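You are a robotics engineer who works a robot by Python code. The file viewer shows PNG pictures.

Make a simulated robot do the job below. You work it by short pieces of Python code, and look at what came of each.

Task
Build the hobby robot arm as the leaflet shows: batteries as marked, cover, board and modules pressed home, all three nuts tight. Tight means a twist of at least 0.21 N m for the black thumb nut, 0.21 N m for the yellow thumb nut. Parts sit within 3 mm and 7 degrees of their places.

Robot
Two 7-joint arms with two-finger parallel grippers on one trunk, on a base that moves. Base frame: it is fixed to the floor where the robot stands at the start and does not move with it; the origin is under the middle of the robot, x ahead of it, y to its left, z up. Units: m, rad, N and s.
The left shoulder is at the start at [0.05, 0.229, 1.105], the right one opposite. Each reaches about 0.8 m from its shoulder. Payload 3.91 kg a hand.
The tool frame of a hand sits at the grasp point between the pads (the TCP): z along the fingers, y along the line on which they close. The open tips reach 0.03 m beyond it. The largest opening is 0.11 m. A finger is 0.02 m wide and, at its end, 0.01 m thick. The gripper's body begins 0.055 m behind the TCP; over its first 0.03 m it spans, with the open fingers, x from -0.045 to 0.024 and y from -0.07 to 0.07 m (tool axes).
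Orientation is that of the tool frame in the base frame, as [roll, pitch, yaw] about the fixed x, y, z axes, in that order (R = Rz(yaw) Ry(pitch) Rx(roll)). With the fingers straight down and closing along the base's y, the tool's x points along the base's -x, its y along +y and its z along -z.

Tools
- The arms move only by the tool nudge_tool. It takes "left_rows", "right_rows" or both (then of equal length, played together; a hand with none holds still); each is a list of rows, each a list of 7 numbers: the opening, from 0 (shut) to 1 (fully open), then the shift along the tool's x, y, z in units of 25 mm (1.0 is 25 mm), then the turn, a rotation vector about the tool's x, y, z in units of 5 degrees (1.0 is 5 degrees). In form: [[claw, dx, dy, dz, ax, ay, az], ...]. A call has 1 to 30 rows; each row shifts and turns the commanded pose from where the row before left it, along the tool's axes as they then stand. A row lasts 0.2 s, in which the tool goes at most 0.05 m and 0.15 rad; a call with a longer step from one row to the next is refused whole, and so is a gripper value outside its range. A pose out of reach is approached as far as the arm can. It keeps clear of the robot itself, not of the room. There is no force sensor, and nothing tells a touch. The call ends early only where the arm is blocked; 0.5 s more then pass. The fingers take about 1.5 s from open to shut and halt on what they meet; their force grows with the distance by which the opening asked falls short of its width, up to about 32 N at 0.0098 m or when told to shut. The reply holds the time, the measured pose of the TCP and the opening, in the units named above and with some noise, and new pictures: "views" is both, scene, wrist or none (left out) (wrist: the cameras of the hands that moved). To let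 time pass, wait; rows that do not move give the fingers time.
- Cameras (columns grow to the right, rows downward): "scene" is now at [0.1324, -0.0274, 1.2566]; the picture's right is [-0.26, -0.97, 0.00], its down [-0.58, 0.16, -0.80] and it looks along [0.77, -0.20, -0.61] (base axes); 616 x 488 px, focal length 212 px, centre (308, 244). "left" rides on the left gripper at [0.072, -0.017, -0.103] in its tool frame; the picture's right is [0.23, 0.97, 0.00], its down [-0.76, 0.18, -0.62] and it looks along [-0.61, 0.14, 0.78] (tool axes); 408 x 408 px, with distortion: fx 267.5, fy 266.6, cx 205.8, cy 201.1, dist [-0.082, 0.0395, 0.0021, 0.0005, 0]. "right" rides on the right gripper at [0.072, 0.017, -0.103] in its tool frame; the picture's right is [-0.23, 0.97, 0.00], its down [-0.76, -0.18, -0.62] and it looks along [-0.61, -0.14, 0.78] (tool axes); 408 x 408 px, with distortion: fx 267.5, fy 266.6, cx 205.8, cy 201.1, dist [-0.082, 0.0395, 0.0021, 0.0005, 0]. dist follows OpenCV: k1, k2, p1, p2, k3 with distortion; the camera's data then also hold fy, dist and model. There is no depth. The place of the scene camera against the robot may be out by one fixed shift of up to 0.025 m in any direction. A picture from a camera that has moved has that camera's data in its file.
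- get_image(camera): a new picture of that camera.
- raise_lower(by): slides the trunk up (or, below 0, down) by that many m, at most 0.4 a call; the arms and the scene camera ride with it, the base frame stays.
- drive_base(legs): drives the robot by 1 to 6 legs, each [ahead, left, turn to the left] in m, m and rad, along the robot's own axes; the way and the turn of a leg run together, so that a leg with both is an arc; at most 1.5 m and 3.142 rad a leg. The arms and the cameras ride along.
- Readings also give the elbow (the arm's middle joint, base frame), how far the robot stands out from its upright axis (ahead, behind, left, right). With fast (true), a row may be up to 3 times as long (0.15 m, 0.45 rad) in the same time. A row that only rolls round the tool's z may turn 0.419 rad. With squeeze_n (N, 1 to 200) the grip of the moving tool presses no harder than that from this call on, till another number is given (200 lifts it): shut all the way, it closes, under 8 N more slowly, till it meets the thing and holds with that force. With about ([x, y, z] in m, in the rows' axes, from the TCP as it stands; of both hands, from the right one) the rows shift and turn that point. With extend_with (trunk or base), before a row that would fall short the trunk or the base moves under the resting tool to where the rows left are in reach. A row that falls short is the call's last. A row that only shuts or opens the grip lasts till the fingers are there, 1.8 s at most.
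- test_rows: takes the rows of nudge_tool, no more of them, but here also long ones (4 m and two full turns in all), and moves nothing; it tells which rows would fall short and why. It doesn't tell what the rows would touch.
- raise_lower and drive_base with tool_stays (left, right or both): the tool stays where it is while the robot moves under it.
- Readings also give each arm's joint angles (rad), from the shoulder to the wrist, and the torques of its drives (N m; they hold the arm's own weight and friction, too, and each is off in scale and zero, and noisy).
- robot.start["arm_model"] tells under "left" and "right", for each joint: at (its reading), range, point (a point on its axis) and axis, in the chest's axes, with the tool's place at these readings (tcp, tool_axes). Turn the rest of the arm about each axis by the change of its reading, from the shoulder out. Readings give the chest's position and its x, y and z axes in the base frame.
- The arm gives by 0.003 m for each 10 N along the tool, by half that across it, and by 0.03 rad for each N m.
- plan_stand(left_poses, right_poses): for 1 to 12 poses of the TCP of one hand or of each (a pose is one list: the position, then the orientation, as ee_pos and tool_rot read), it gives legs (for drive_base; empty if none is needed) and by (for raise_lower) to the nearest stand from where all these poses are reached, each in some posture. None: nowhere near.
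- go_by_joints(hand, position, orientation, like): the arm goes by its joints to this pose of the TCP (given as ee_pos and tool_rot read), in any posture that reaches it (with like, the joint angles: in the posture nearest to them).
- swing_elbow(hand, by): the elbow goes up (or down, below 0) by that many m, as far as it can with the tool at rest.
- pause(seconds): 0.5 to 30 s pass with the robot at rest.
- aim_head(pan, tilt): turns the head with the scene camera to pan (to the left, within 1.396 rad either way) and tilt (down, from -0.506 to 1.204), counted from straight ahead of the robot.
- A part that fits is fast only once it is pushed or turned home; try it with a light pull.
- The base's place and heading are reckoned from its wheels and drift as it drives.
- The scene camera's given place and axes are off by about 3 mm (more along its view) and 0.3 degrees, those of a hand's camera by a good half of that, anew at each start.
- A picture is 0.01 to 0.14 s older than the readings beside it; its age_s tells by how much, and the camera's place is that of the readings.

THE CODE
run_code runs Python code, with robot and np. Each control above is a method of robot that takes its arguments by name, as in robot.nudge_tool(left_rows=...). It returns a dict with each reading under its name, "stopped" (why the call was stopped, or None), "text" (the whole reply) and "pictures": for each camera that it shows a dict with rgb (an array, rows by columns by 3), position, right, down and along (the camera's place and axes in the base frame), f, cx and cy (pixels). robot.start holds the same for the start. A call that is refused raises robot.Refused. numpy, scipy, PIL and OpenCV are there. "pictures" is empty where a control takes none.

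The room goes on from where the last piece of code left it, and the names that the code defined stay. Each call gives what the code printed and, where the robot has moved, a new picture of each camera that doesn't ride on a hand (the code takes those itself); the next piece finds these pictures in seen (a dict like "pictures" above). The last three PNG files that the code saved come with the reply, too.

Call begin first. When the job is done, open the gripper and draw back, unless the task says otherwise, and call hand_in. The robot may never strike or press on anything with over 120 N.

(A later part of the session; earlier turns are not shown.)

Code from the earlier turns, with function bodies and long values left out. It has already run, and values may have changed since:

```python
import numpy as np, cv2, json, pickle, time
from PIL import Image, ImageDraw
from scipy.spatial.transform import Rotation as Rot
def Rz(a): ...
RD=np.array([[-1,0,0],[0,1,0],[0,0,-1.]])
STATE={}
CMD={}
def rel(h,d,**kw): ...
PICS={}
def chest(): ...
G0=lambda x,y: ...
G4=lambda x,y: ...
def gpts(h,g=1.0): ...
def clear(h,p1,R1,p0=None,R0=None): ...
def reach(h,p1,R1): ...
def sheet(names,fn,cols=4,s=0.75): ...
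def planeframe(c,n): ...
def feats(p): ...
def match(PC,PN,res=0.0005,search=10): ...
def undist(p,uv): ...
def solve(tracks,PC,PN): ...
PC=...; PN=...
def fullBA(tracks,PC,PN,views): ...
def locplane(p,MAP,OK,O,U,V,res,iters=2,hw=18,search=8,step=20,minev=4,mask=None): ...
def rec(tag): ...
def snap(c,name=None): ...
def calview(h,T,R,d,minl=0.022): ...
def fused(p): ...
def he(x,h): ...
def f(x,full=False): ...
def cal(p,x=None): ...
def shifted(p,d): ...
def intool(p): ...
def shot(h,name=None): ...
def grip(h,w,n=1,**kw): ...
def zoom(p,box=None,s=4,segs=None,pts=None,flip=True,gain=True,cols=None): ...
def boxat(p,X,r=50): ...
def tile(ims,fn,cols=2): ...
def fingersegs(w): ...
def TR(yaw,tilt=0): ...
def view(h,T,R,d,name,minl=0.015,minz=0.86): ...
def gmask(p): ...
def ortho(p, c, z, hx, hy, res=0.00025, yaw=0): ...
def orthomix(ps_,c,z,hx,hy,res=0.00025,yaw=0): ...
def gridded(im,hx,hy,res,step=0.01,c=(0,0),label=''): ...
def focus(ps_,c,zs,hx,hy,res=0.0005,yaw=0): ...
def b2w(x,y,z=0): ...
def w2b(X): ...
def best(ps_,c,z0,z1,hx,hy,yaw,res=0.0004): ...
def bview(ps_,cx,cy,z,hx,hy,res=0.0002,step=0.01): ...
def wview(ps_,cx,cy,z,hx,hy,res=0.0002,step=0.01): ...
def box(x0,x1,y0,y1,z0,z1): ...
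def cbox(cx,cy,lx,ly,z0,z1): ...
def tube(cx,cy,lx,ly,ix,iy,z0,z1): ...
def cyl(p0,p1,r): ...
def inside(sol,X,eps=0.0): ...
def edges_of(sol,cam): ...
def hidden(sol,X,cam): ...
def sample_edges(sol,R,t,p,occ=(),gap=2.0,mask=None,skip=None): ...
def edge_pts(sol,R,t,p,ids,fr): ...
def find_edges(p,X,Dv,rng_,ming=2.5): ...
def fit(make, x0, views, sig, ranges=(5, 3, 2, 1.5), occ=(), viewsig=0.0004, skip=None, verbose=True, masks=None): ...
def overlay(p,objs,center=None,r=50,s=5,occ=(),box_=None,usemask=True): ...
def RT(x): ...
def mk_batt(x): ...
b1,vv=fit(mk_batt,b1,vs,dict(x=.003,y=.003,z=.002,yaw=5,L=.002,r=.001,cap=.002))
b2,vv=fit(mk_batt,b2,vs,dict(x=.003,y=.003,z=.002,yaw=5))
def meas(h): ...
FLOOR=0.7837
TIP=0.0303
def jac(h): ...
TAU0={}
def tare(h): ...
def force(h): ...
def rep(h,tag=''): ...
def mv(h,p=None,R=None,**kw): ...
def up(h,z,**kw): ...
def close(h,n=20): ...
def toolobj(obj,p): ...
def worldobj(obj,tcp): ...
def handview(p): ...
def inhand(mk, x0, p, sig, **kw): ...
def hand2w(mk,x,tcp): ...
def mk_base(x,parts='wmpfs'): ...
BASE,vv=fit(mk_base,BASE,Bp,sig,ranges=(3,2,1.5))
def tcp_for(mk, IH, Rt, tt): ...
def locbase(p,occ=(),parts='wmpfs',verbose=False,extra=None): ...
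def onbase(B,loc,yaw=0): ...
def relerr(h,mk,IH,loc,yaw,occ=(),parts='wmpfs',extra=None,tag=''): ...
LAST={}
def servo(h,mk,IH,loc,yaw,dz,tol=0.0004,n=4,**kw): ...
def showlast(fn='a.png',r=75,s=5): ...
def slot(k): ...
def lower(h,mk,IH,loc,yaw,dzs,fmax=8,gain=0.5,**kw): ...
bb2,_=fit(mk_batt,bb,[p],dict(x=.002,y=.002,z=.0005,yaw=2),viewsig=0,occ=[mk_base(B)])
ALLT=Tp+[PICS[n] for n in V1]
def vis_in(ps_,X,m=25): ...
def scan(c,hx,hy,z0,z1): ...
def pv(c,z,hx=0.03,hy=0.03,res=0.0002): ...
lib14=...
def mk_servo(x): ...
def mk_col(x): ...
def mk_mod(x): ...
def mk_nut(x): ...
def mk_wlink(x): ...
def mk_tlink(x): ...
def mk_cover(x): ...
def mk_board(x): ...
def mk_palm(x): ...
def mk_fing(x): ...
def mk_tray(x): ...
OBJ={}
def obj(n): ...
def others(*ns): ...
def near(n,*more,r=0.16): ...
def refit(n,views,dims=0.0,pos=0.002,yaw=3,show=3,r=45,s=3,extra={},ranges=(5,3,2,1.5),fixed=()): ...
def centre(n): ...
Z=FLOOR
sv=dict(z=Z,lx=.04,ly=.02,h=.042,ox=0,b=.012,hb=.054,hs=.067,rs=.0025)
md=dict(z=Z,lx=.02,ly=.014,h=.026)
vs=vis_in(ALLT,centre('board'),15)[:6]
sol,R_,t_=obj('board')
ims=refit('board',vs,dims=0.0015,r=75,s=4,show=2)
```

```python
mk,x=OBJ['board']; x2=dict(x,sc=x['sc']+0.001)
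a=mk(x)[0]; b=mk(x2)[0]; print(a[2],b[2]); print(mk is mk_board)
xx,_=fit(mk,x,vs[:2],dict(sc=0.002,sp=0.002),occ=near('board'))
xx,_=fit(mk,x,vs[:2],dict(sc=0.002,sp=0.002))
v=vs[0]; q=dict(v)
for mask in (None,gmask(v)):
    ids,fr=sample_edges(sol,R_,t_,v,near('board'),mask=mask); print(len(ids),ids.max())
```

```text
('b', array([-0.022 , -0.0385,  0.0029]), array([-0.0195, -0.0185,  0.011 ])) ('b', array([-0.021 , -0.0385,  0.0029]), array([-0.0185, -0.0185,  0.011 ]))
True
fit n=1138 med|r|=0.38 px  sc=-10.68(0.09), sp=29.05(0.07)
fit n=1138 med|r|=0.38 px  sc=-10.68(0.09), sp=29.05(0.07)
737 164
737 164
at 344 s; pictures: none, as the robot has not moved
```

```python
x=OBJ['board'][1]; c=np.array([x['x'],x['y'],0])+Rz(x['yaw'])@[0.0015,0,0]
x.update(x=c[0],y=c[1],lx=.06,kc=.0205,sc=-.0135,sp=.029,sh=.0115)
ims=refit('board',vs,dims=0.001,r=75,s=2,show=2,ranges=(3,2,1.5),extra=dict(t=0.0003))
ims+=refit('tlink',vis_in(ALLT,centre('tlink'),15)[:7],dims=0.0015,r=75,s=2,show=2)
for n in ['nut1','nut2','ynut','bmod','b3','b4']:
    ims+=refit(n,vis_in(ALLT,centre(n),10)[:6],dims=0.001 if 'nut' in n else 0,pos=0.003,yaw=6,r=30,s=5,show=2)
tile(ims,'a.png',4)
ims=[]
for n in ['palm','fing1','fing2']:
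    ims+=refit(n,vis_in(ALLT,centre(n),10)[:6],dims=0.001,pos=0.003,yaw=6,r=37.5,s=4,show=3,extra=dict(hole=.0003))
tile(ims,'b.png',3)
```

```text
board 6 fit n=3080 med|r|=0.26 px  x=716.51(0.17), y=-122.77(0.17), yaw=102.30(0.06), lx=58.66(0.14), ly=89.22(0.18), h=4.27(0.27), kc=19.77(0.09), kx=12.50(0.14), ky=30.97(0.21), kh=22.21(0.30), sc=-13.76(0.07), sp=28.87(0.05), sx=27.64(0.11), sy=19.33(0.09), t=2.34(0.05), sh=11.74(0.25)
tlink 6 fit n=1345 med|r|=0.25 px  x=683.85(0.20), y=-45.33(0.21), yaw=-5.87(0.11), hub=28.01(0.18), hole=12.14(0.22), hh=12.93(0.38), bw=23.01(0.13), bh=9.60(0.33), p0=59.67(0.19), p1=104.99(0.24), pw=31.00(0.19), ph=5.48(0.39), d=75.44(0.19), b=11.32(0.27), hb=19.20(0.47), hs=31.06(0.49), rs=1.74(0.14)
nut1 4 fit n=141 med|r|=0.45 px  x=657.50(0.29), y=107.18(0.43), r=13.66(0.16), h=12.47(0.63)
nut2 6 fit n=220 med|r|=0.45 px  x=985.28(0.46), y=-76.74(0.25), r=13.13(0.15), h=12.02(0.44)
ynut 4 fit n=93 med|r|=0.45 px  x=916.54(0.58), y=94.96(0.54), r=13.79(0.27), h=11.67(0.61)
bmod 4 fit n=118 med|r|=0.35 px  x=1028.76(0.58), y=83.69(0.40), yaw=55.87(1.54)
b3 5 fit n=357 med|r|=0.45 px  x=787.58(0.24), y=125.94(0.27), yaw=-18.20(0.68)
b4 4 fit n=196 med|r|=0.39 px  x=978.81(0.39), y=124.61(0.36), yaw=156.51(1.13)
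palm 5 fit n=660 med|r|=0.27 px  x=981.32(0.39), y=20.59(0.25), yaw=-134.70(0.30), hub=27.44(0.31), hole=12.37(0.25), hh=14.40(0.34), c1=35.04(0.26), cw=56.17(0.47), ch=11.71(0.26), gx=25.23(0.34), gy=19.95(0.29), g=8.07(0.32), gh=26.69(0.48)
fing1 3 fit n=154 med|r|=0.33 px  x=1010.74(0.78), y=-154.21(0.50), yaw=-153.64(1.09), hub=15.70(0.73), hole=9.00(0.29), hh=13.14(0.64), t0=35.76(0.94), t1=49.31(0.77), bw=10.21(0.47), bh=12.58(0.49), tw=11.71(0.82), th=13.85(0.70)
fing2 6 fit n=396 med|r|=0.21 px  x=922.97(0.47), y=-173.31(0.36), yaw=136.54(0.32), hub=15.51(0.34), hole=8.99(0.26), hh=12.46(0.55), t0=32.96(0.72), t1=46.13(0.51), bw=9.77(0.18), bh=12.21(0.44), tw=11.41(0.24), th=13.00(0.41)
at 344 s; pictures: a.png, b.png
```

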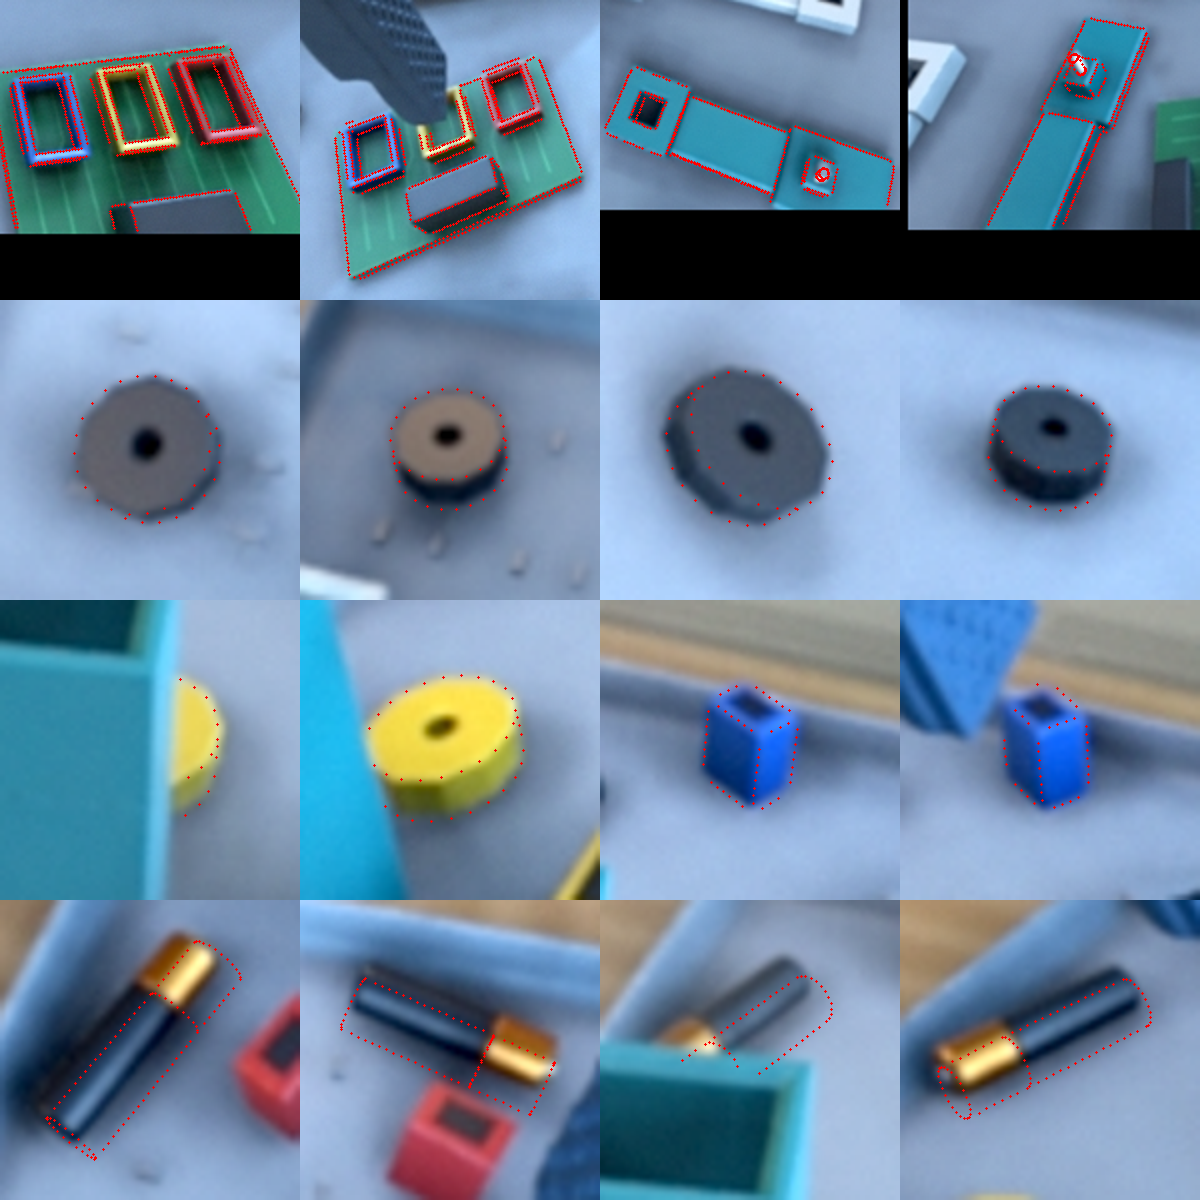

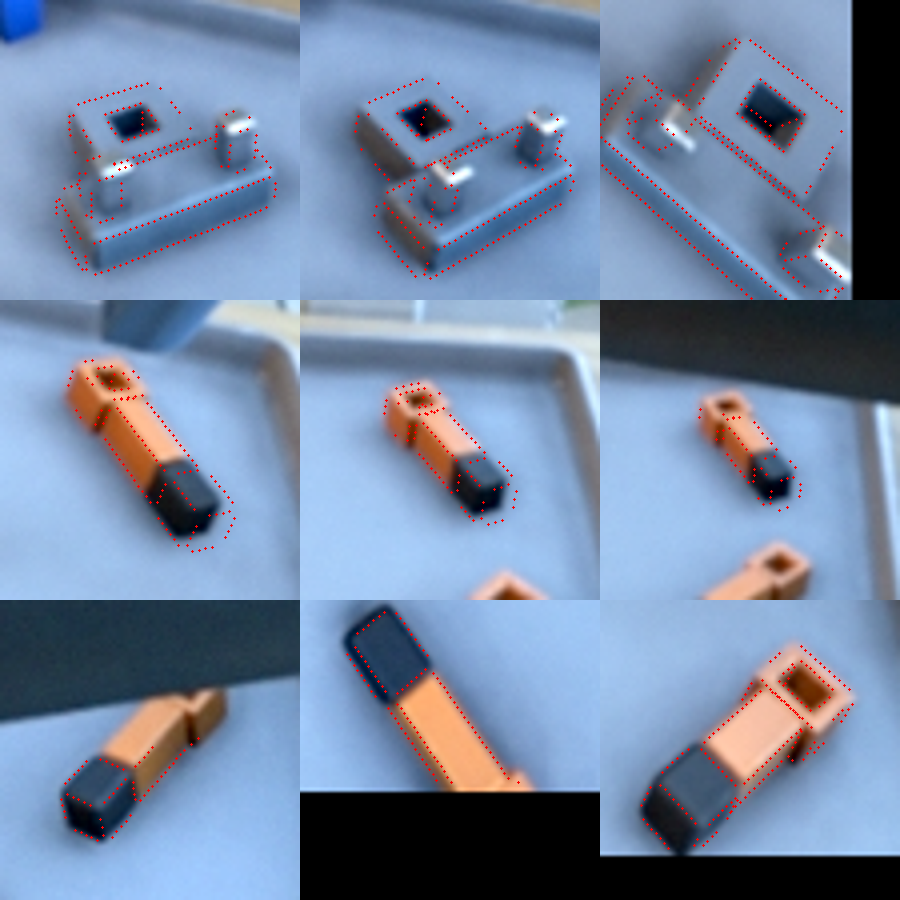

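```python
OBJ['b3'][1].update(x=0.789,y=0.132,yaw=-17); OBJ['b4'][1].update(x=0.980,y=0.130,yaw=156.5)
ims=[]
for n in ['b3','b4']: ims+=refit(n,vis_in(ALLT,centre(n),10)[:6],pos=0.002,yaw=3,r=30,s=5,show=4,ranges=(3,2,1.5))
tile(ims,'a.png',4)
OBJ['fing1'][1].update({k:v for k,v in OBJ['fing2'][1].items() if k not in('x','y','yaw')})
OBJ['bservo'][1].update({k:v for k,v in OBJ['rservo'][1].items() if k not in('x','y','yaw')})
lib15=r'''
def boxpts(lo,hi,d):
    ax=[np.linspace(lo[i],hi[i],max(2,int(np.ceil((hi[i]-lo[i])/d))+1)) for i in range(3)]
    G_=np.stack(np.meshgrid(*ax,indexing='ij'),-1).reshape(-1,3)
    return G_[((np.abs(G_-lo)<1e-9)|(np.abs(G_-hi)<1e-9)).any(1)]
def hand_pts(h,w):
    s_=1 if h=='right' else -1; P=[]
    for s in(-1,1):
        for x,t,z0,z1 in[(.01,.01,.013,TIP),(.011,.0165,-.05,.013)]:
            y=sorted([s*w/2,s*(w/2+t)]); P.append(boxpts(np.array([-x,y[0],z0]),np.array([x,y[1],z1]),0.003))
    P.append(boxpts(np.array([-.045,-.072,-.12]),np.array([.026,.072,-.052]),0.008))
    y=sorted([-s_*.012,s_*.047]); P.append(boxpts(np.array([.05,y[0],-.14]),np.array([.10,y[1],-.088]),0.01))
    return np.vstack(P)
def sdf(ob,X):
    sol,R,t=ob; L_=(X-t)@R; d=np.full(len(X),9.)
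    for s in sol:
        if s[0]=='b':
            q=np.maximum(s[1]-L_,L_-s[2]); d=np.minimum(d,np.linalg.norm(np.maximum(q,0),axis=1)+np.minimum(q.max(1),0))
        elif s[0]=='c':
            a=s[2]-s[1];n=np.linalg.norm(a);a=a/n;e=L_-s[1];u=e@a; q=np.c_[np.linalg.norm(e-u[:,None]*a,axis=1)-s[3],np.maximum(-u,u-n)]
            d=np.minimum(d,np.linalg.norm(np.maximum(q,0),axis=1)+np.minimum(q.max(1),0))
    return d
def solid_pts(ob,d=0.004):
    sol,R,t=ob; P=[]
    for s in sol:
        if s[0]=='b': P.append(boxpts(s[1],s[2],d))
        elif s[0]=='c': A,B,K=edges_of([s],np.array([1.,2,3])); P.append(A)
    return np.vstack(P)@R.T+t
def gaps(h,p,R,w,skip=(),held=None,n=3):
    X=np.array(p)+hand_pts(h,w)@R.T
    if held is not None: X=np.vstack([X,solid_pts(hand2w(held[0],held[1],(np.array(p),R)))])
    o={}
    for k in OBJ:
        if k in skip: continue
        ob=obj(k)
        if k not in('tray','base') and np.linalg.norm(ob[2][:2]-np.array(p)[:2])>0.3: continue
        o[k]=sdf(ob,X).min()
    o['floor']=X[:,2].min()-FLOOR
    m=(X[:,1]<-0.29)&(X[:,1]>-0.74)&(X[:,2]<1.06)
    if m.any(): o['leaflet']=((X[m]-PC)@PN).min()
    return [(k,round(float(v)*1000,1)) for k,v in sorted(o.items(),key=lambda a:a[1])[:n]]
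def pathgap(h,p1,R1,w=None,skip=(),held=None,n=12):
    p0,R0=CMD[h]; rv=Rot.from_matrix(R0.T@R1).as_rotvec(); w=STATE[h+'_opening'] if w is None else w
    n=int(max(3,np.linalg.norm(np.array(p1)-p0)/0.02,np.linalg.norm(rv)/0.2))
    return min([gaps(h,p0+(np.array(p1)-p0)*t,R0@Rot.from_rotvec(rv*t).as_matrix(),w,skip,held,1)[0] for t in np.linspace(0,1,n+1)[1:]],key=lambda a:a[1])
def yawof(R):
    return np.degrees(np.arctan2(-R[1,0],-R[0,0]))
def safe(h,p,R=None,margin=8,skip=(),held=None,**kw):
    R=CMD[h][1] if R is None else R
    # long turns go the way the last joint allows
    q7=STATE[h+'_joint angles'][6]; dy=(yawof(R)-yawof(CMD[h][1])+180)%360-180; sg=-1 if h=='right' else 1
    qe=q7+sg*np.radians(dy)
    if abs(qe)>3.3 or (abs(dy)>150 and abs(q7+sg*np.radians(dy-360*np.sign(dy)))<abs(qe)):
        dy=dy-360*np.sign(dy)
    if abs(dy)>150:
        p0,R0=CMD[h]; Rm=Rz(dy/2)@R0; pm=(p0+np.array(p))/2
        g=pathgap(h,pm,Rm,None,skip,held)
        if g[1]<margin: raise RuntimeError(f'too close {g}')
        mv(h,pm,Rm,hold=0)
    g=pathgap(h,p,R,None,skip,held)
    if g[1]<margin: raise RuntimeError(f'too close {g}')
    ok=reach(h,p,R)
    if ok is not True: raise RuntimeError(ok)
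    return mv(h,p,R,**kw)
'''
open('lib15.py','w').write(lib15); exec(lib15)
ims=refit('tray',ALLT,dims=0.001,pos=0.002,yaw=0.5,show=0,ranges=(3,2,1.5))
x=OBJ['b1'][1]; G1=np.array([x['x'],x['y'],FLOOR+TIP+0.002])+Rz(x['yaw'])@[0.0008,-0.004,0]; R1=TR(x['yaw']-90)
print(G1,gaps('right',G1,R1,0.059,n=5))
x=OBJ['b3'][1]; print('b3',gaps('left',[x['x'],x['y'],FLOOR+TIP+0.002],TR(x['yaw']),0.022,n=5))
x=OBJ['b4'][1]; print('b4',gaps('left',[x['x'],x['y'],FLOOR+TIP+0.002],TR(x['yaw']-180),0.022,n=5))
```

```text
b3 4 fit n=367 med|r|=0.21 px  x=789.04(0.24), y=131.69(0.26), yaw=-17.50(0.49)
b4 4 fit n=260 med|r|=0.29 px  x=983.20(0.37), y=130.55(0.33), yaw=156.55(0.85)
tray 17 <string>:63: RuntimeWarning: invalid value encountered in cast
fit n=2384 med|r|=0.35 px  x=828.69(0.18), y=-27.37(0.13), yaw=-0.76(0.02), lx=441.11(0.37), ly=369.60(0.28), h=14.66(0.17)
[ 0.6261 -0.1161  0.816 ] [('tray', 1.1), ('floor', 2.0), ('rservo', 3.8), ('b1', 4.7), ('board', 35.6)]
b3 [('tray', -0.2), ('floor', 2.0), ('rmod', 3.2), ('b3', 4.2), ('col', 16.5)]
b4 [('tray', -1.6), ('floor', 2.0), ('b4', 4.2), ('col', 24.2), ('ynut', 35.0)]
at 344 s; pictures: a.png
```

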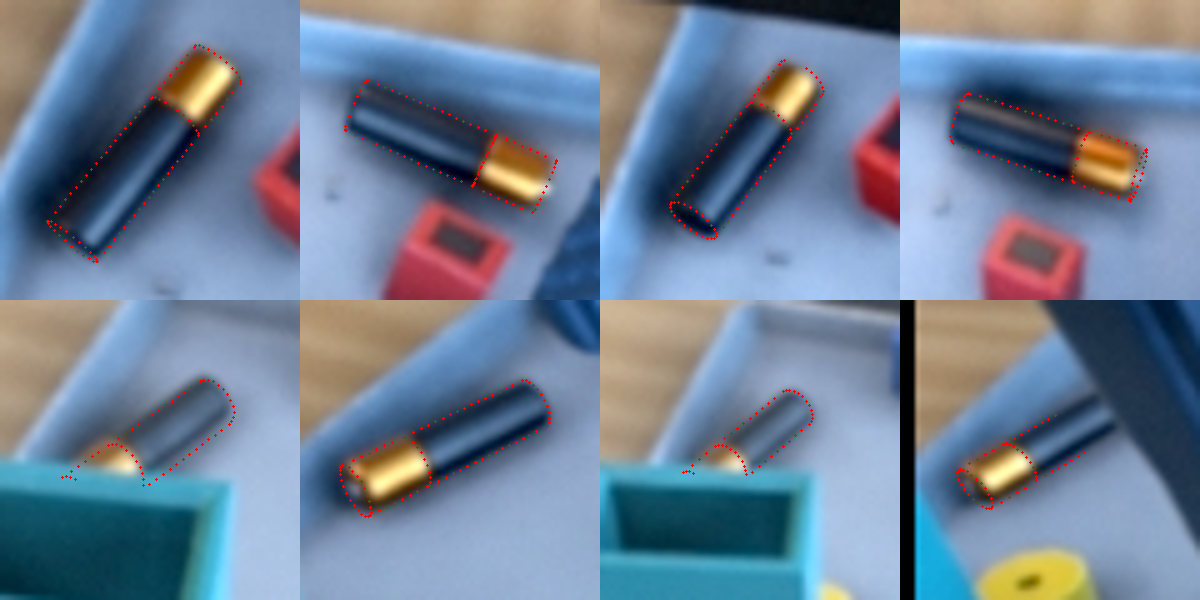

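```python
h='right'
x=OBJ['b1'][1]; G1=np.array([x['x'],x['y'],FLOOR+TIP+0.002])+Rz(x['yaw'])@[0.0006,-0.005,0]; R1=TR(x['yaw']-90)
print(gaps(h,G1,R1,0.059,n=4))
grip(h,0.059)
safe(h,G1+[0,0,0.11],R1)
mv(h,G1+[0,0,0.045]); p1=rep(h); tare(h)
def descend(h,G,dzs,fmax=3,gain=0.5):
    ps_=[]
    for dz in dzs:
        e=ps_[-1]['tcp'][0]-CMD[h][0] if ps_ else np.zeros(3)
        mv(h,np.array(G)+[0,0,dz],step=0.008); ps_.append(rep(h,f'dz={dz*1000:.0f}'))
        if -force(h)[2]>fmax: print('CONTACT'); break
    return ps_
pp=descend(h,G1,[0.025,0.016,0.008,0.0])
tile([overlay(p,[obj('b1'),obj('tray')],r=90,s=3.5) for p in (pp[0],pp[-1])],'a.png')
```

```text
[('floor', 2.0), ('tray', 2.1), ('rservo', 4.1), ('b1', 4.9)]
 right tcp [ 625.3 -116.   860. ] err [-1.8  0.2 -1. ] rot [-0.28 -0.06  0.11] open 59.2 F [ 0.1 -0.2  1.1]
dz=25 right tcp [ 626.4 -117.   840.4] err [-0.7 -0.8 -0.6] rot [-0.23 -0.06  0.  ] open 59.2 F [-0.2  0.8 -1.1]
dz=16 right tcp [ 626.1 -117.   830.6] err [-1.1 -0.8 -1.4] rot [-0.33 -0.06  0.07] open 59.2 F [-0.4  0.6 -0.8]
dz=8 right tcp [ 626.7 -115.8  822.6] err [-0.4  0.4 -1.4] rot [-0.19 -0.05 -0.01] open 59.2 F [-0.5  0.2  0.3]
dz=0 right tcp [ 626.6 -115.8  815. ] err [-0.5  0.5 -1. ] rot [-0.35 -0.08  0.  ] open 59.2 F [-0.6  0.8 -0.8]
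at 353 s; pictures: scene, a.png
```

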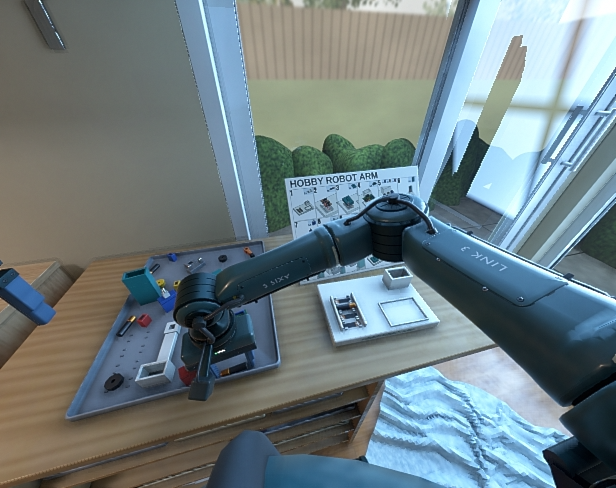

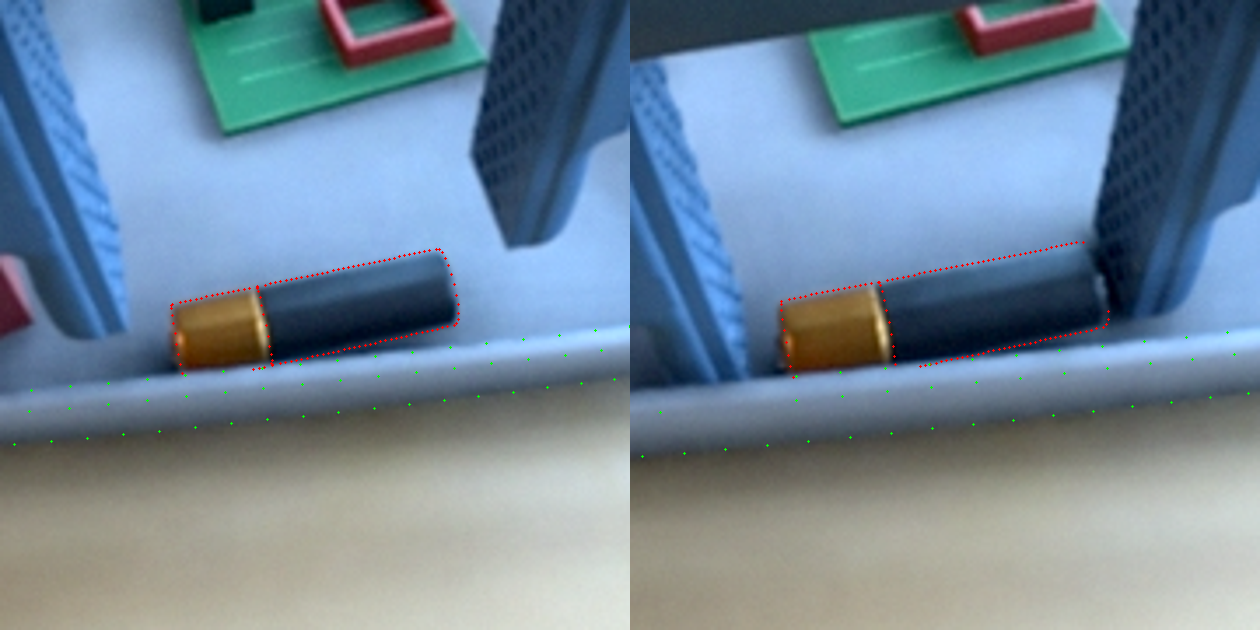

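```python
print(close(h,10)); pg=rep(h); zg=pg['tcp'][0][2]
rel(h,[0.003,0,0.02],quiet=True,step=0.008); up(h,0.89); p=rep(h)
IH,q=inhand(mk_batt,dict(OBJ['b1'][1],x=-0.0045,y=-0.0007,z=FLOOR+0.007-zg,yaw=90),p,dict(x=.002,y=.001,z=.0004,yaw=1))
im1=overlay(q,[mk_batt(IH)],r=70,s=4)
SP=np.array([0.812,-0.163,FLOOR+0.007])
P,R=tcp_for(mk_batt,dict(IH,yaw=90),Rz(-43),SP); print(P,gaps(h,P,R,0.06,skip=('b1',)))
safe(h,P+[0,0,0.07],R,skip=('b1',),held=(mk_batt,IH))
mv(h,P+[0,0,0.02]); tare(h); pp=descend(h,P,[0.006,0.002,0.0,-0.001],fmax=2)
tile([im1,zoom(pp[-1],s=2)],'a.png')
```

```text
0.0492
 right tcp [ 625.6 -116.2  814.6] err [-1.5  0.1 -1.4] rot [-0.23 -0.04 -0.07] open 49.2 F [-0.5  0.2 -0.7]
 right tcp [ 628.8 -116.6  889.5] err [-1.3 -0.4 -0.5] rot [-0.32 -0.04  0.02] open 49.2 F [-0.6 -0.9  1.7]
fit n=104 med|r|=0.16 px  x=-4.21(0.22), y=-0.30(0.13), z=-23.96(0.38), yaw=90.14(0.32)
[ 0.8094 -0.1663  0.8147] [('floor', 0.7), ('tray', 4.3), ('board', 8.2)]
dz=6 right tcp [ 809.  -167.1  821.4] err [-0.4 -0.8  0.8] rot [-0.2   0.14  0.44] open 49.2 F [0.3 0.2 1. ]
dz=2 right tcp [ 808.4 -166.3  817.8] err [-1.  -0.   1.1] rot [-0.25  0.08  0.38] open 49.2 F [ 0.2  0.3 -0.2]
dz=0 right tcp [ 808.2 -167.1  814.9] err [-1.2 -0.8  0.3] rot [-0.32  0.13  0.43] open 49.2 F [ 0.1  0.5 -1. ]
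dz=-1 right tcp [ 808.2 -167.   814.9] err [-1.2 -0.7  1.2] rot [-0.23  0.14  0.43] open 49.2 F [ 0.4  0.6 -2.1]
CONTACT
at 364 s; pictures: scene, a.png
```

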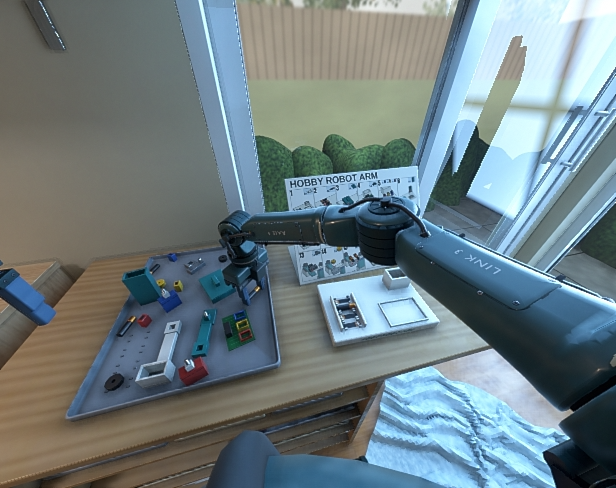

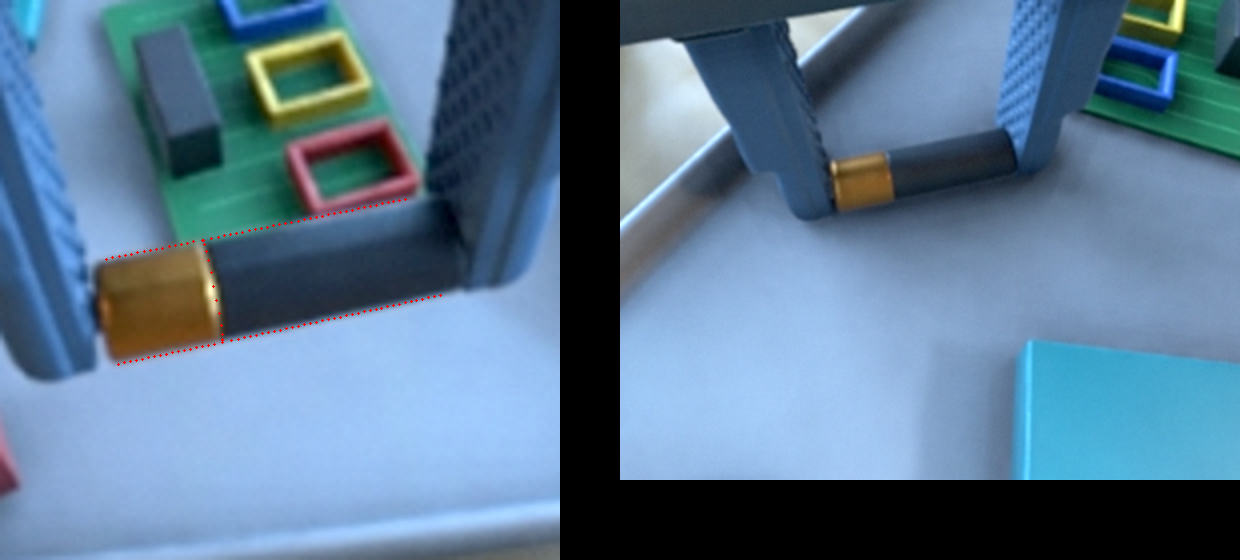

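```python
rel(h,[0,0,0.001],quiet=True); grip(h,0.057,2); p0=rep(h); up(h,0.86,step=0.012); p1=rep(h)
OBJ['b1'][1].update(x=0.8108,y=-0.1637,yaw=-43)
grip(h,0.04); mv(h,[0.811,-0.164,0.865],TR(-43)); p2=rep(h)
tile(refit('b1',[p1,p2],r=45,s=4,show=2),'a.png')
```

```text
right tcp [ 808.  -166.6  815. ] err [-1.4 -0.3  0.3] rot [-0.21  0.26  0.  ] open 57.4 F [-0.2  0.1  0.4]
 right tcp [ 807.8 -166.6  859.6] err [-1.5 -0.3 -0.4] rot [-0.12  0.21 -0.11] open 57.4 F [ 0.  -0.4  1.4]
 right tcp [ 811.1 -162.7  864.4] err [ 0.1  1.3 -0.6] rot [-0.22  0.26  0.4 ] open 40.0 F [-0.8 -0.8  1.6]
b1 2 fit n=236 med|r|=0.28 px  x=810.44(0.30), y=-162.54(0.30), yaw=-43.18(0.33)
at 372 s; pictures: scene, a.png
```

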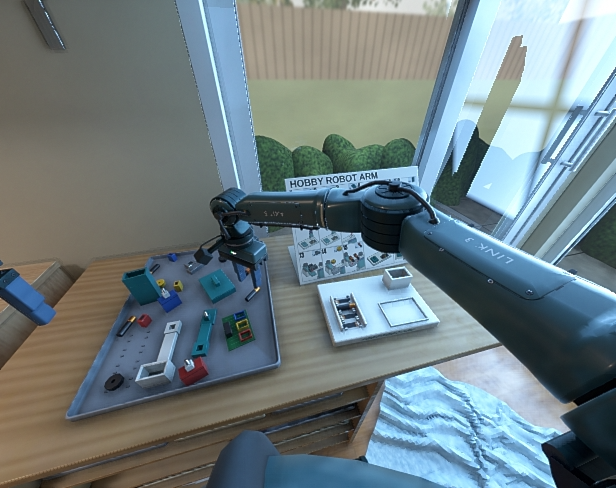

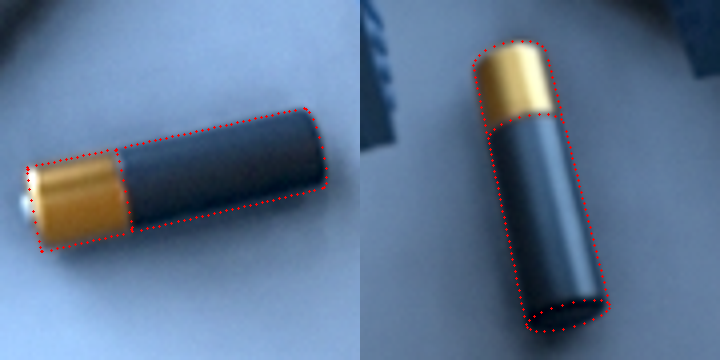

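```python
def pick_batt(h,n,flip=0,depth=0.0032,w=0.028,along=0.0007,sq=20):
    x=OBJ[n][1]; G=np.array([x['x'],x['y'],FLOOR+0.007+TIP-depth])+Rz(x['yaw'])@[along,0,0]; R=TR(x['yaw']-flip)
    print(gaps(h,G,R,w)); grip(h,w); safe(h,G+[0,0,0.035],R); tare(h); pp=descend(h,G,[0.012,0.0])
    ez=pp[-1]['tcp'][0][2]-G[2]
    if abs(ez)>0.0007: rel(h,[0,0,-ez*0.8],quiet=True,hold=1); pp.append(rep(h))
    print('closed',close(h,sq)); pg=rep(h); zg=(pg['tcp'][0][2]+pp[-1]['tcp'][0][2])/2
    up(h,CMD[h][0][2]+0.03,step=0.01); p=rep(h)
    IH,q=inhand(mk_batt,dict(x,x=-along*(1 if flip==0 else -1),y=0,z=FLOOR+0.007-zg,yaw=flip),p,dict(x=.002,y=.0003,z=.0003,yaw=.5,pit=.5))
    return IH,overlay(q,[mk_batt(IH)],r=70,s=4)
def to_slot(h,n,IH,k,hover=0.018):
    loc,yw=slot(k); Rt,tt=onbase(BASE,loc,yw); P,R=tcp_for(mk_batt,dict(IH,pit=0,rol=0),Rt,tt)
    up(h,0.90); safe(h,[P[0],P[1],0.90],R,skip=(n,),held=(mk_batt,IH))
    mv(h,P+[0,0,0.04]); mv(h,P+[0,0,hover],hold=2)
    occ=[obj(m) for m in ('b1','b2','b3','b4') if m!=n and obj(m)[2][1]<-0.3]
    relerr(h,mk_batt,IH,loc,yw,occ=occ)
    IH,q=inhand(mk_batt,IH,LAST['p'],dict(x=.001,y=.0003,z=.0002,yaw=.5,pit=.5))
    return IH,loc,yw,occ
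IH,im=pick_batt(h,'b1')
IH,loc,yw,occ=to_slot(h,'b1',IH,3); relerr(h,mk_batt,IH,loc,yw,occ=occ); showlast()
```

```text
[('floor', 3.8), ('b1', 7.1), ('tray', 16.8)]
dz=12 right tcp [ 811.  -163.7  828.7] err [ 0.  -0.6 -1.1] rot [-0.27  0.1   0.08] open 28.0 F [-0.4 -0.1 -0.3]
dz=0 right tcp [ 810.7 -163.8  816.7] err [-0.3 -0.8 -1.1] rot [-0.22  0.19  0.1 ] open 28.0 F [-0.4 -0.2 -0.5]
 right tcp [ 810.5 -163.6  817.8] err [-0.4 -0.5 -0.9] rot [-0.23  0.15  0.07] open 28.0 F [-0.7 -0.7  0.5]
closed 0.0128
 right tcp [ 810.6 -163.7  817.9] err [-0.3 -0.6 -0.8] rot [-0.23  0.15  0.07] open 12.8 F [-0.6 -0.5  0.2]
 right tcp [ 810.1 -164.   848.9] err [-0.8 -1.   0.2] rot [-0.22  0.14  0.11] open 12.8 F [-0.7 -0.6  1.2]
fit n=53 med|r|=0.48 px  x=0.44(0.24), y=-0.02(0.17), z=-27.12(0.29), yaw=0.17(0.41), pit=0.10(0.47)
 part-target mm [ 0.49 -0.91 17.4 ] deg [0.06 0.23 0.12] | base d -0.2 0.6 -0.6 0.02 | tcp-cmd [ 0.3 -0.3 -1.2] F [-1.7  1.4 -3. ]
fit n=52 med|r|=0.36 px  x=-0.49(0.22), y=0.07(0.14), z=-27.16(0.20), yaw=0.24(0.35), pit=0.16(0.49)
 part-target mm [ 0.6   0.02 17.34] deg [0.11 0.22 0.16] | base d -0.2 0.6 -0.6 0.03 | tcp-cmd [ 0.3 -0.3 -1.2] F [-1.7  1.4 -3. ]
at 383 s; pictures: scene, a.png
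```

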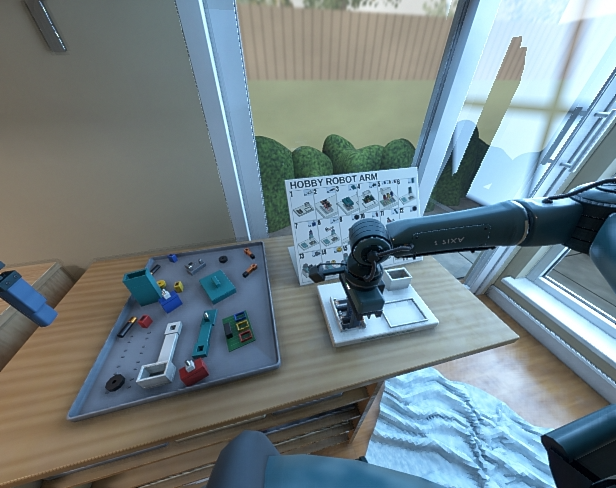

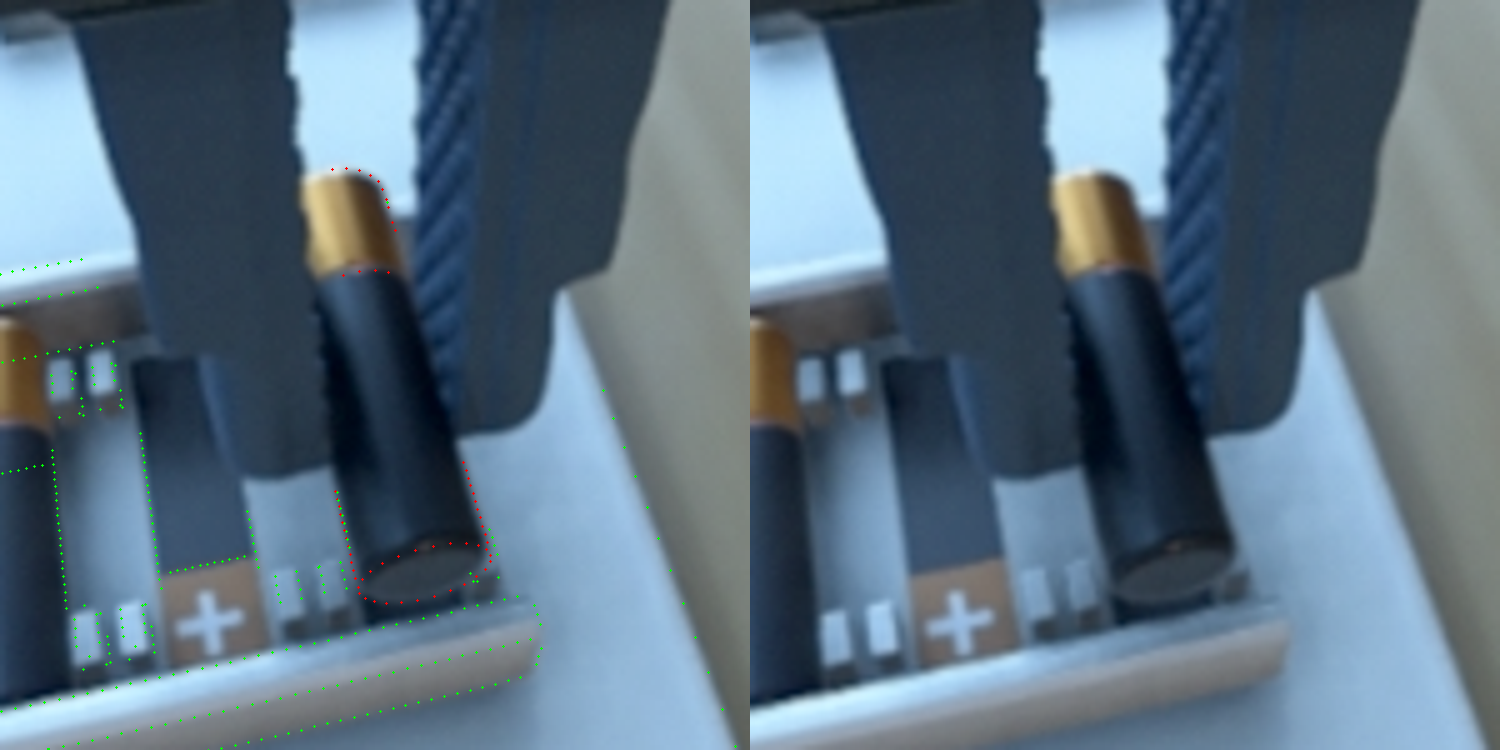

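```python
lower(h,mk_batt,IH,loc,yw,[0.013,0.009,0.005,0.002,-0.001,-0.004],fmax=5,occ=occ)
def finish_batt(h,n,k,w=0.017):
    loc,yw=slot(k); print('open',grip(h,w,2)); up(h,0.875,step=0.012); grip(h,0.07); p=rep(h)
    occ=[obj(m) for m in ('b1','b2','b3','b4') if m!=n and obj(m)[2][1]<-0.3]
    R_,t_=onbase(BASE,loc,yw); OBJ[n][1].update(x=t_[0],y=t_[1],z=t_[2],yaw=BASE['yaw']+yw)
    B,_=locbase(p,occ+[obj(n)],verbose=True); R_,t_=onbase(B,loc,yw)
    x,_=fit(mk_batt,dict(OBJ[n][1],x=t_[0],y=t_[1],z=t_[2],pit=0),[p],dict(x=.002,y=.0007,z=.002,yaw=2,pit=2),viewsig=0,occ=occ+[mk_base(B)]); print('slot',t_*1000)
    tile([overlay(p,[mk_batt(x)],r=90,s=4,occ=occ+[mk_base(B)])],'a.png',1)
rel(h,[0,0,0.003],quiet=True,hold=1); finish_batt(h,'b1',3)
```

```text
part-target mm [ 0.59  0.03 17.35] deg [0.11 0.22 0.16] | base d -0.1 0.6 -0.6 0.04 | tcp-cmd [ 0.3 -0.3 -1.2] F [-1.7  1.4 -3. ]
dz=13.0 part-target mm [ 0.72  1.26 13.55] deg [0.17 0.26 0.17] | base d 0.2 0.4 0.1 -0.03 | tcp-cmd [ 1.3  0.7 -0. ] F [ 0.5  0.4 -1.6]
dz=9.0 part-target mm [0.58 0.21 9.36] deg [0.14 0.26 0.2 ] | base d -0.1 0.4 -0.8 0.05 | tcp-cmd [ 1.1  0.2 -1. ] F [-0.  -0.1 -0.4]
dz=5.0 part-target mm [-0.52 -0.36  5.  ] deg [0.12 0.23 0.19] | base d -0.2 0.5 -0.8 0.04 | tcp-cmd [ 0.2 -0.2 -1.4] F [-1.1 -1.1  1.9]
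dz=2.0 part-target mm [-0.67 -0.33  2.17] deg [0.16 0.2  0.19] | base d -0.4 -0.6 -0.3 -0.01 | tcp-cmd [-0.4 -1.3 -0.8] F [ 0.3 -0.1 -0.9]
dz=-1.0 part-target mm [ 0.24 -0.31 -0.42] deg [0.17 0.17 0.19] | base d 0.5 0.2 -0.2 -0.01 | tcp-cmd [ 1.1 -0.6 -0.2] F [-0.5  0.4 -0.5]
dz=-4.0 part-target mm [-0.05 -0.31 -0.66] deg [0.12 0.08 0.2 ] | base d 1.0 -0.3 -0.7 0.03 | tcp-cmd [ 1.2 -1.2  2. ] F [ 0.3  1.2 -6.7]
open 0.0167
 right tcp [ 647.1 -381.9  874.3] err [ 1.  -0.7 -0.7] rot [-0.07  0.18  0.12] open 70.3 F [ 0.4 -0.  -0.4]
fit n=699 med|r|=0.19 px  x=694.21(0.10), y=-463.56(0.06), z=-0.44(0.14), yaw=-3.66(0.06)
fit n=103 med|r|=0.35 px  x=646.60(0.17), y=-381.94(0.50), z=810.49(1.01), yaw=-94.07(0.55), pit=-0.57(1.20)
slot [ 646.6952 -381.9137  810.729 ]
at 390 s; pictures: scene, a.png
```

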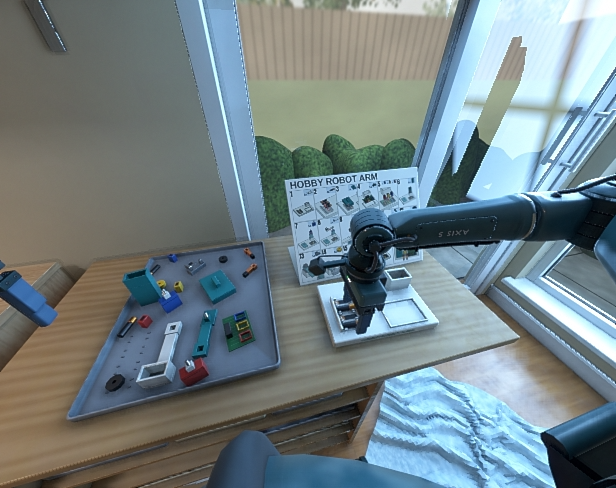

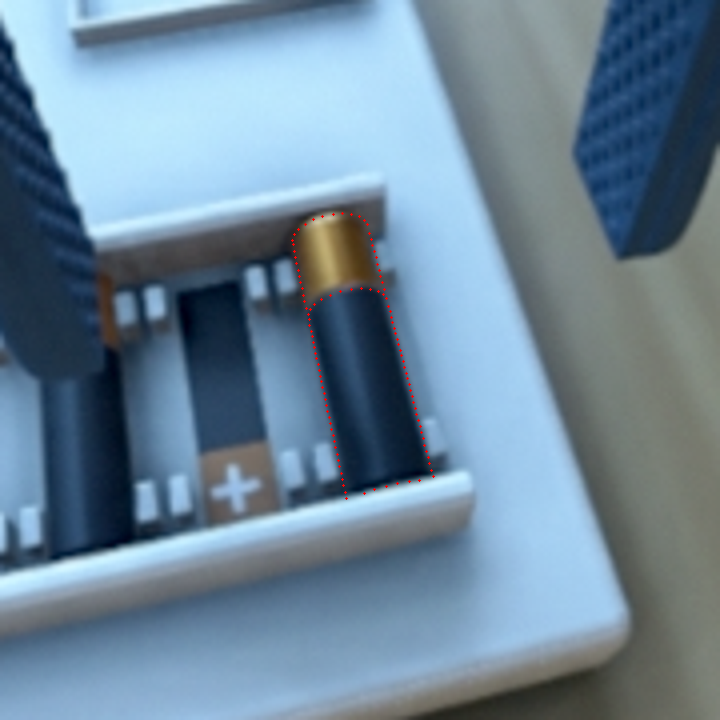

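```python
safe('right',[0.66,-0.50,0.96],TR(-40))
h='left'; grip(h,0.06)
x=OBJ['b3'][1]
safe(h,[0.76,0.12,0.95],TR(-17.5)); pa=rep(h)
safe(h,[0.785,0.132,0.87],TR(-17.5)); pb=rep(h)
ims=refit('b3',[pa,pb]+[PICS['T8']],r=60,s=3,show=2,ranges=(3,2,1.5))
ims+=refit('rmod',[pa,pb]+[PICS['T8']],r=60,s=3,show=1,ranges=(3,2,1.5))
tile([overlay(pb,[obj('b3'),obj('tray'),obj('rmod')],r=70,s=5)],'a.png',1)
x=OBJ['b3'][1]
for al in (0.004,0.008,0.011):
    for sd in (0,-0.001,-0.002):
        G=np.array([x['x'],x['y'],FLOOR+0.007+TIP-0.0045])+Rz(x['yaw'])@[al,sd,0]; print(al,sd,gaps(h,G,TR(x['yaw']),0.020,n=5))
```

```text
left tcp [759.6 120.6 950.1] err [-0.4  0.6  0.1] rot [ 0.08 -0.05  0.09] open 59.7
 left tcp [785.7 134.  871.9] err [0.7 2.  1.9] rot [ 0.11 -0.18  0.18] open 59.7
b3 3 fit n=293 med|r|=0.27 px  x=788.41(0.27), y=131.64(0.26), yaw=-17.37(0.39)
rmod 3 fit n=90 med|r|=0.25 px  x=787.87(0.33), y=91.41(0.33), yaw=-23.11(1.57)
0.004 0 [('tray', 1.9), ('floor', 2.5), ('b3', 3.3), ('rmod', 4.3), ('col', 13.2)]
0.004 -0.001 [('b3', 2.3), ('floor', 2.5), ('tray', 2.9), ('rmod', 3.3), ('col', 13.2)]
0.004 -0.002 [('b3', 1.3), ('rmod', 2.3), ('floor', 2.5), ('tray', 3.9), ('col', 13.0)]
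0.008 0 [('floor', 2.5), ('tray', 3.1), ('b3', 3.3), ('rmod', 4.2), ('col', 9.4)]
0.008 -0.001 [('b3', 2.3), ('floor', 2.5), ('rmod', 3.2), ('tray', 4.0), ('col', 9.4)]
0.008 -0.002 [('b3', 1.3), ('rmod', 2.2), ('floor', 2.5), ('tray', 5.0), ('col', 9.1)]
0.011 0 [('floor', 2.5), ('b3', 3.3), ('tray', 3.9), ('rmod', 4.2), ('col', 6.7)]
0.011 -0.001 [('b3', 2.3), ('floor', 2.5), ('rmod', 3.2), ('tray', 4.9), ('col', 6.7)]
0.011 -0.002 [('b3', 1.3), ('rmod', 2.2), ('floor', 2.5), ('tray', 5.1), ('col', 6.3)]
at 396 s; pictures: scene, a.png
```

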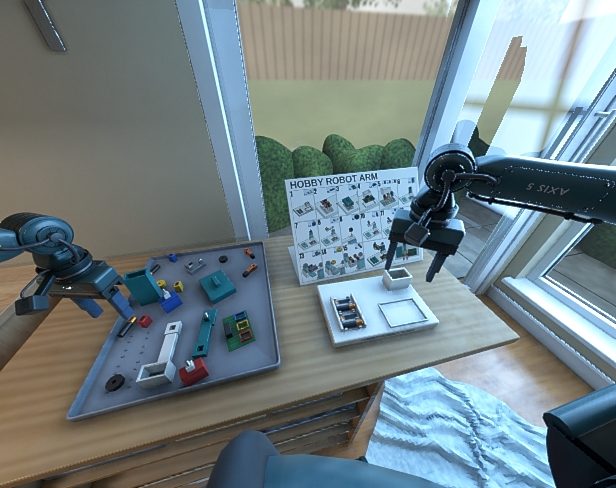

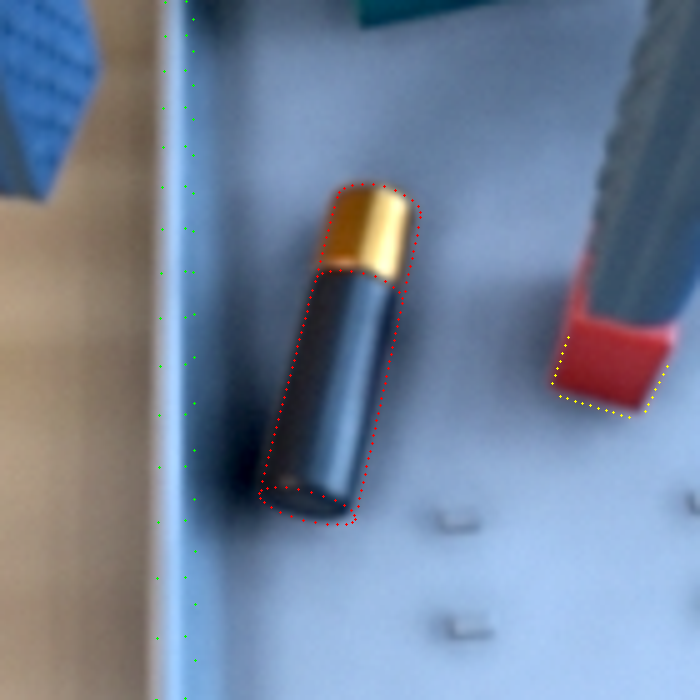

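```python
lib16=r'''
def descend(h,G,dzs,fmax=3.5,gain=0.6,bias=None,step=0.008,verbose=True):
    # go to G+dz for each dz; the measured error is fed back into the command
    ps_=[]; b=np.zeros(3) if bias is None else bias
    for dz in dzs:
        T=np.array(G)+[0,0,dz]; mv(h,T+b,step=step); p=shot(h); ps_.append(p); e=p['tcp'][0]-T
        F=force(h) if h in TAU0 else np.zeros(3)
        if verbose: print(f'dz={dz*1000:.1f} off {(e*1000).round(1)} F {F.round(1)}')
        if len(ps_)==1 and bias is None: tare(h)
        elif -F[2]>fmax: print('CONTACT'); LAST['contact']=True; LAST['bias']=b; return ps_
        b=np.clip(b-gain*e*(np.abs(e)>0.0004),-0.004,0.004)
    LAST['bias']=b; LAST['contact']=False
    return ps_
def grasp(h,n,G,R,w,sq=20,dzs=(0.035,0.025,0.016,0.008,0.0),lift=0.04,margin=1.5,above=0.07):
    g=gaps(h,G,R,w,n=4); print('gaps',g)
    grip(h,w); safe(h,np.array(G)+[0,0,above],R,margin=margin)
    pp=descend(h,G,dzs)
    if LAST['contact']: raise RuntimeError('contact on the way down')
    print('closed',close(h,sq)); pg=shot(h); tc=((pg['tcp'][0]+pp[-1]['tcp'][0])/2,pg['tcp'][1]); LAST['pp']=pp; LAST['pg']=pg
    mk,x=OBJ[n]; sol,Ro,to=mk(x); Rh=tc[1]@RD.T; t=Rh.T@(to-tc[0]); e=Rot.from_matrix(Rh.T@Ro).as_euler('xyz',degrees=True)
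    IH=dict(x,x=t[0],y=t[1],z=t[2],rol=e[0],pit=e[1],yaw=e[2]); print('expected in hand',(t*1000).round(1),e.round(1))
    if lift: up(h,CMD[h][0][2]+lift,step=0.01)
    return IH
def setdown(h,n,IH,xy,yaw,w,z=None,high=0.92,margin=5,lift=0.06,R_=None):
    mk,x=OBJ[n]; z=x['z'] if z is None else z
    P,R=tcp_for(mk,IH,Rz(yaw),[xy[0],xy[1],z]); print('gaps',gaps(h,P,R,w,skip=(n,),held=(mk,IH),n=4))
    if CMD[h][0][2]<high: up(h,high)
    safe(h,[P[0],P[1],max(high,P[2]+0.04)],R,skip=(n,),held=(mk,IH),margin=margin)
    pp=descend(h,P,[0.025,0.008,0.002,0.0005,-0.001,-0.002,-0.003],fmax=1.8,gain=0.4,step=0.012)
    rel(h,[0,0,0.0008],quiet=True); _,Ro,to=hand2w(mk,IH,pp[-1]['tcp'])
    OBJ[n]=(mk,dict(x,x=to[0],y=to[1],z=z,yaw=np.degrees(np.arctan2(Ro[1,0],Ro[0,0]))))
    grip(h,w,2); up(h,CMD[h][0][2]+lift,step=0.012); return shot(h)
'''
open('lib16.py','w').write(lib16); exec(lib16)
x=OBJ['b3'][1]; G=np.array([x['x'],x['y'],FLOOR+0.007+TIP-0.0045])+Rz(x['yaw'])@[0.008,0,0]
IH=grasp(h,'b3',G,TR(x['yaw']),0.020,above=0.055); p=rep(h)
IH,q=inhand(mk_batt,dict(IH,y=0,yaw=0),p,dict(x=.002,y=.0003,z=.0004,yaw=.5,pit=1))
tile([overlay(LAST['pp'][-1],[obj('b3')],r=70,s=4),overlay(q,[mk_batt(IH)],r=70,s=4)],'a.png')
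```

```text
gaps [('floor', 2.5), ('tray', 3.1), ('b3', 3.3), ('rmod', 4.2)]
dz=35.0 off [0.3 1.9 2.2] F [0. 0. 0.]
dz=25.0 off [0.1 0.1 0.9] F [ 0.3  0.6 -0.1]
dz=16.0 off [ 0.7 -0.2 -0.7] F [ 0.4  0.4 -0.9]
dz=8.0 off [-0.2 -0.1 -0.1] F [-0.6  0.8 -0.5]
dz=0.0 off [ 0.4  0.5 -0.1] F [-0.1  0.8 -0.3]
closed 0.013
expected in hand [ -8.3  -0.6 -25.7] [-0.1  0.2 -0. ]
 left tcp [795.1 130.1 856.5] err [-0.5  2.   1.4] rot [ 0.08 -0.18  0.01] open 13.0 F [ 0.6  0.7 -1.1]
fit n=63 med|r|=0.29 px  x=-7.74(0.22), y=0.06(0.15), z=-25.76(0.37), yaw=-0.10(0.42), pit=0.73(0.87)
at 404 s; pictures: scene, a.png
```

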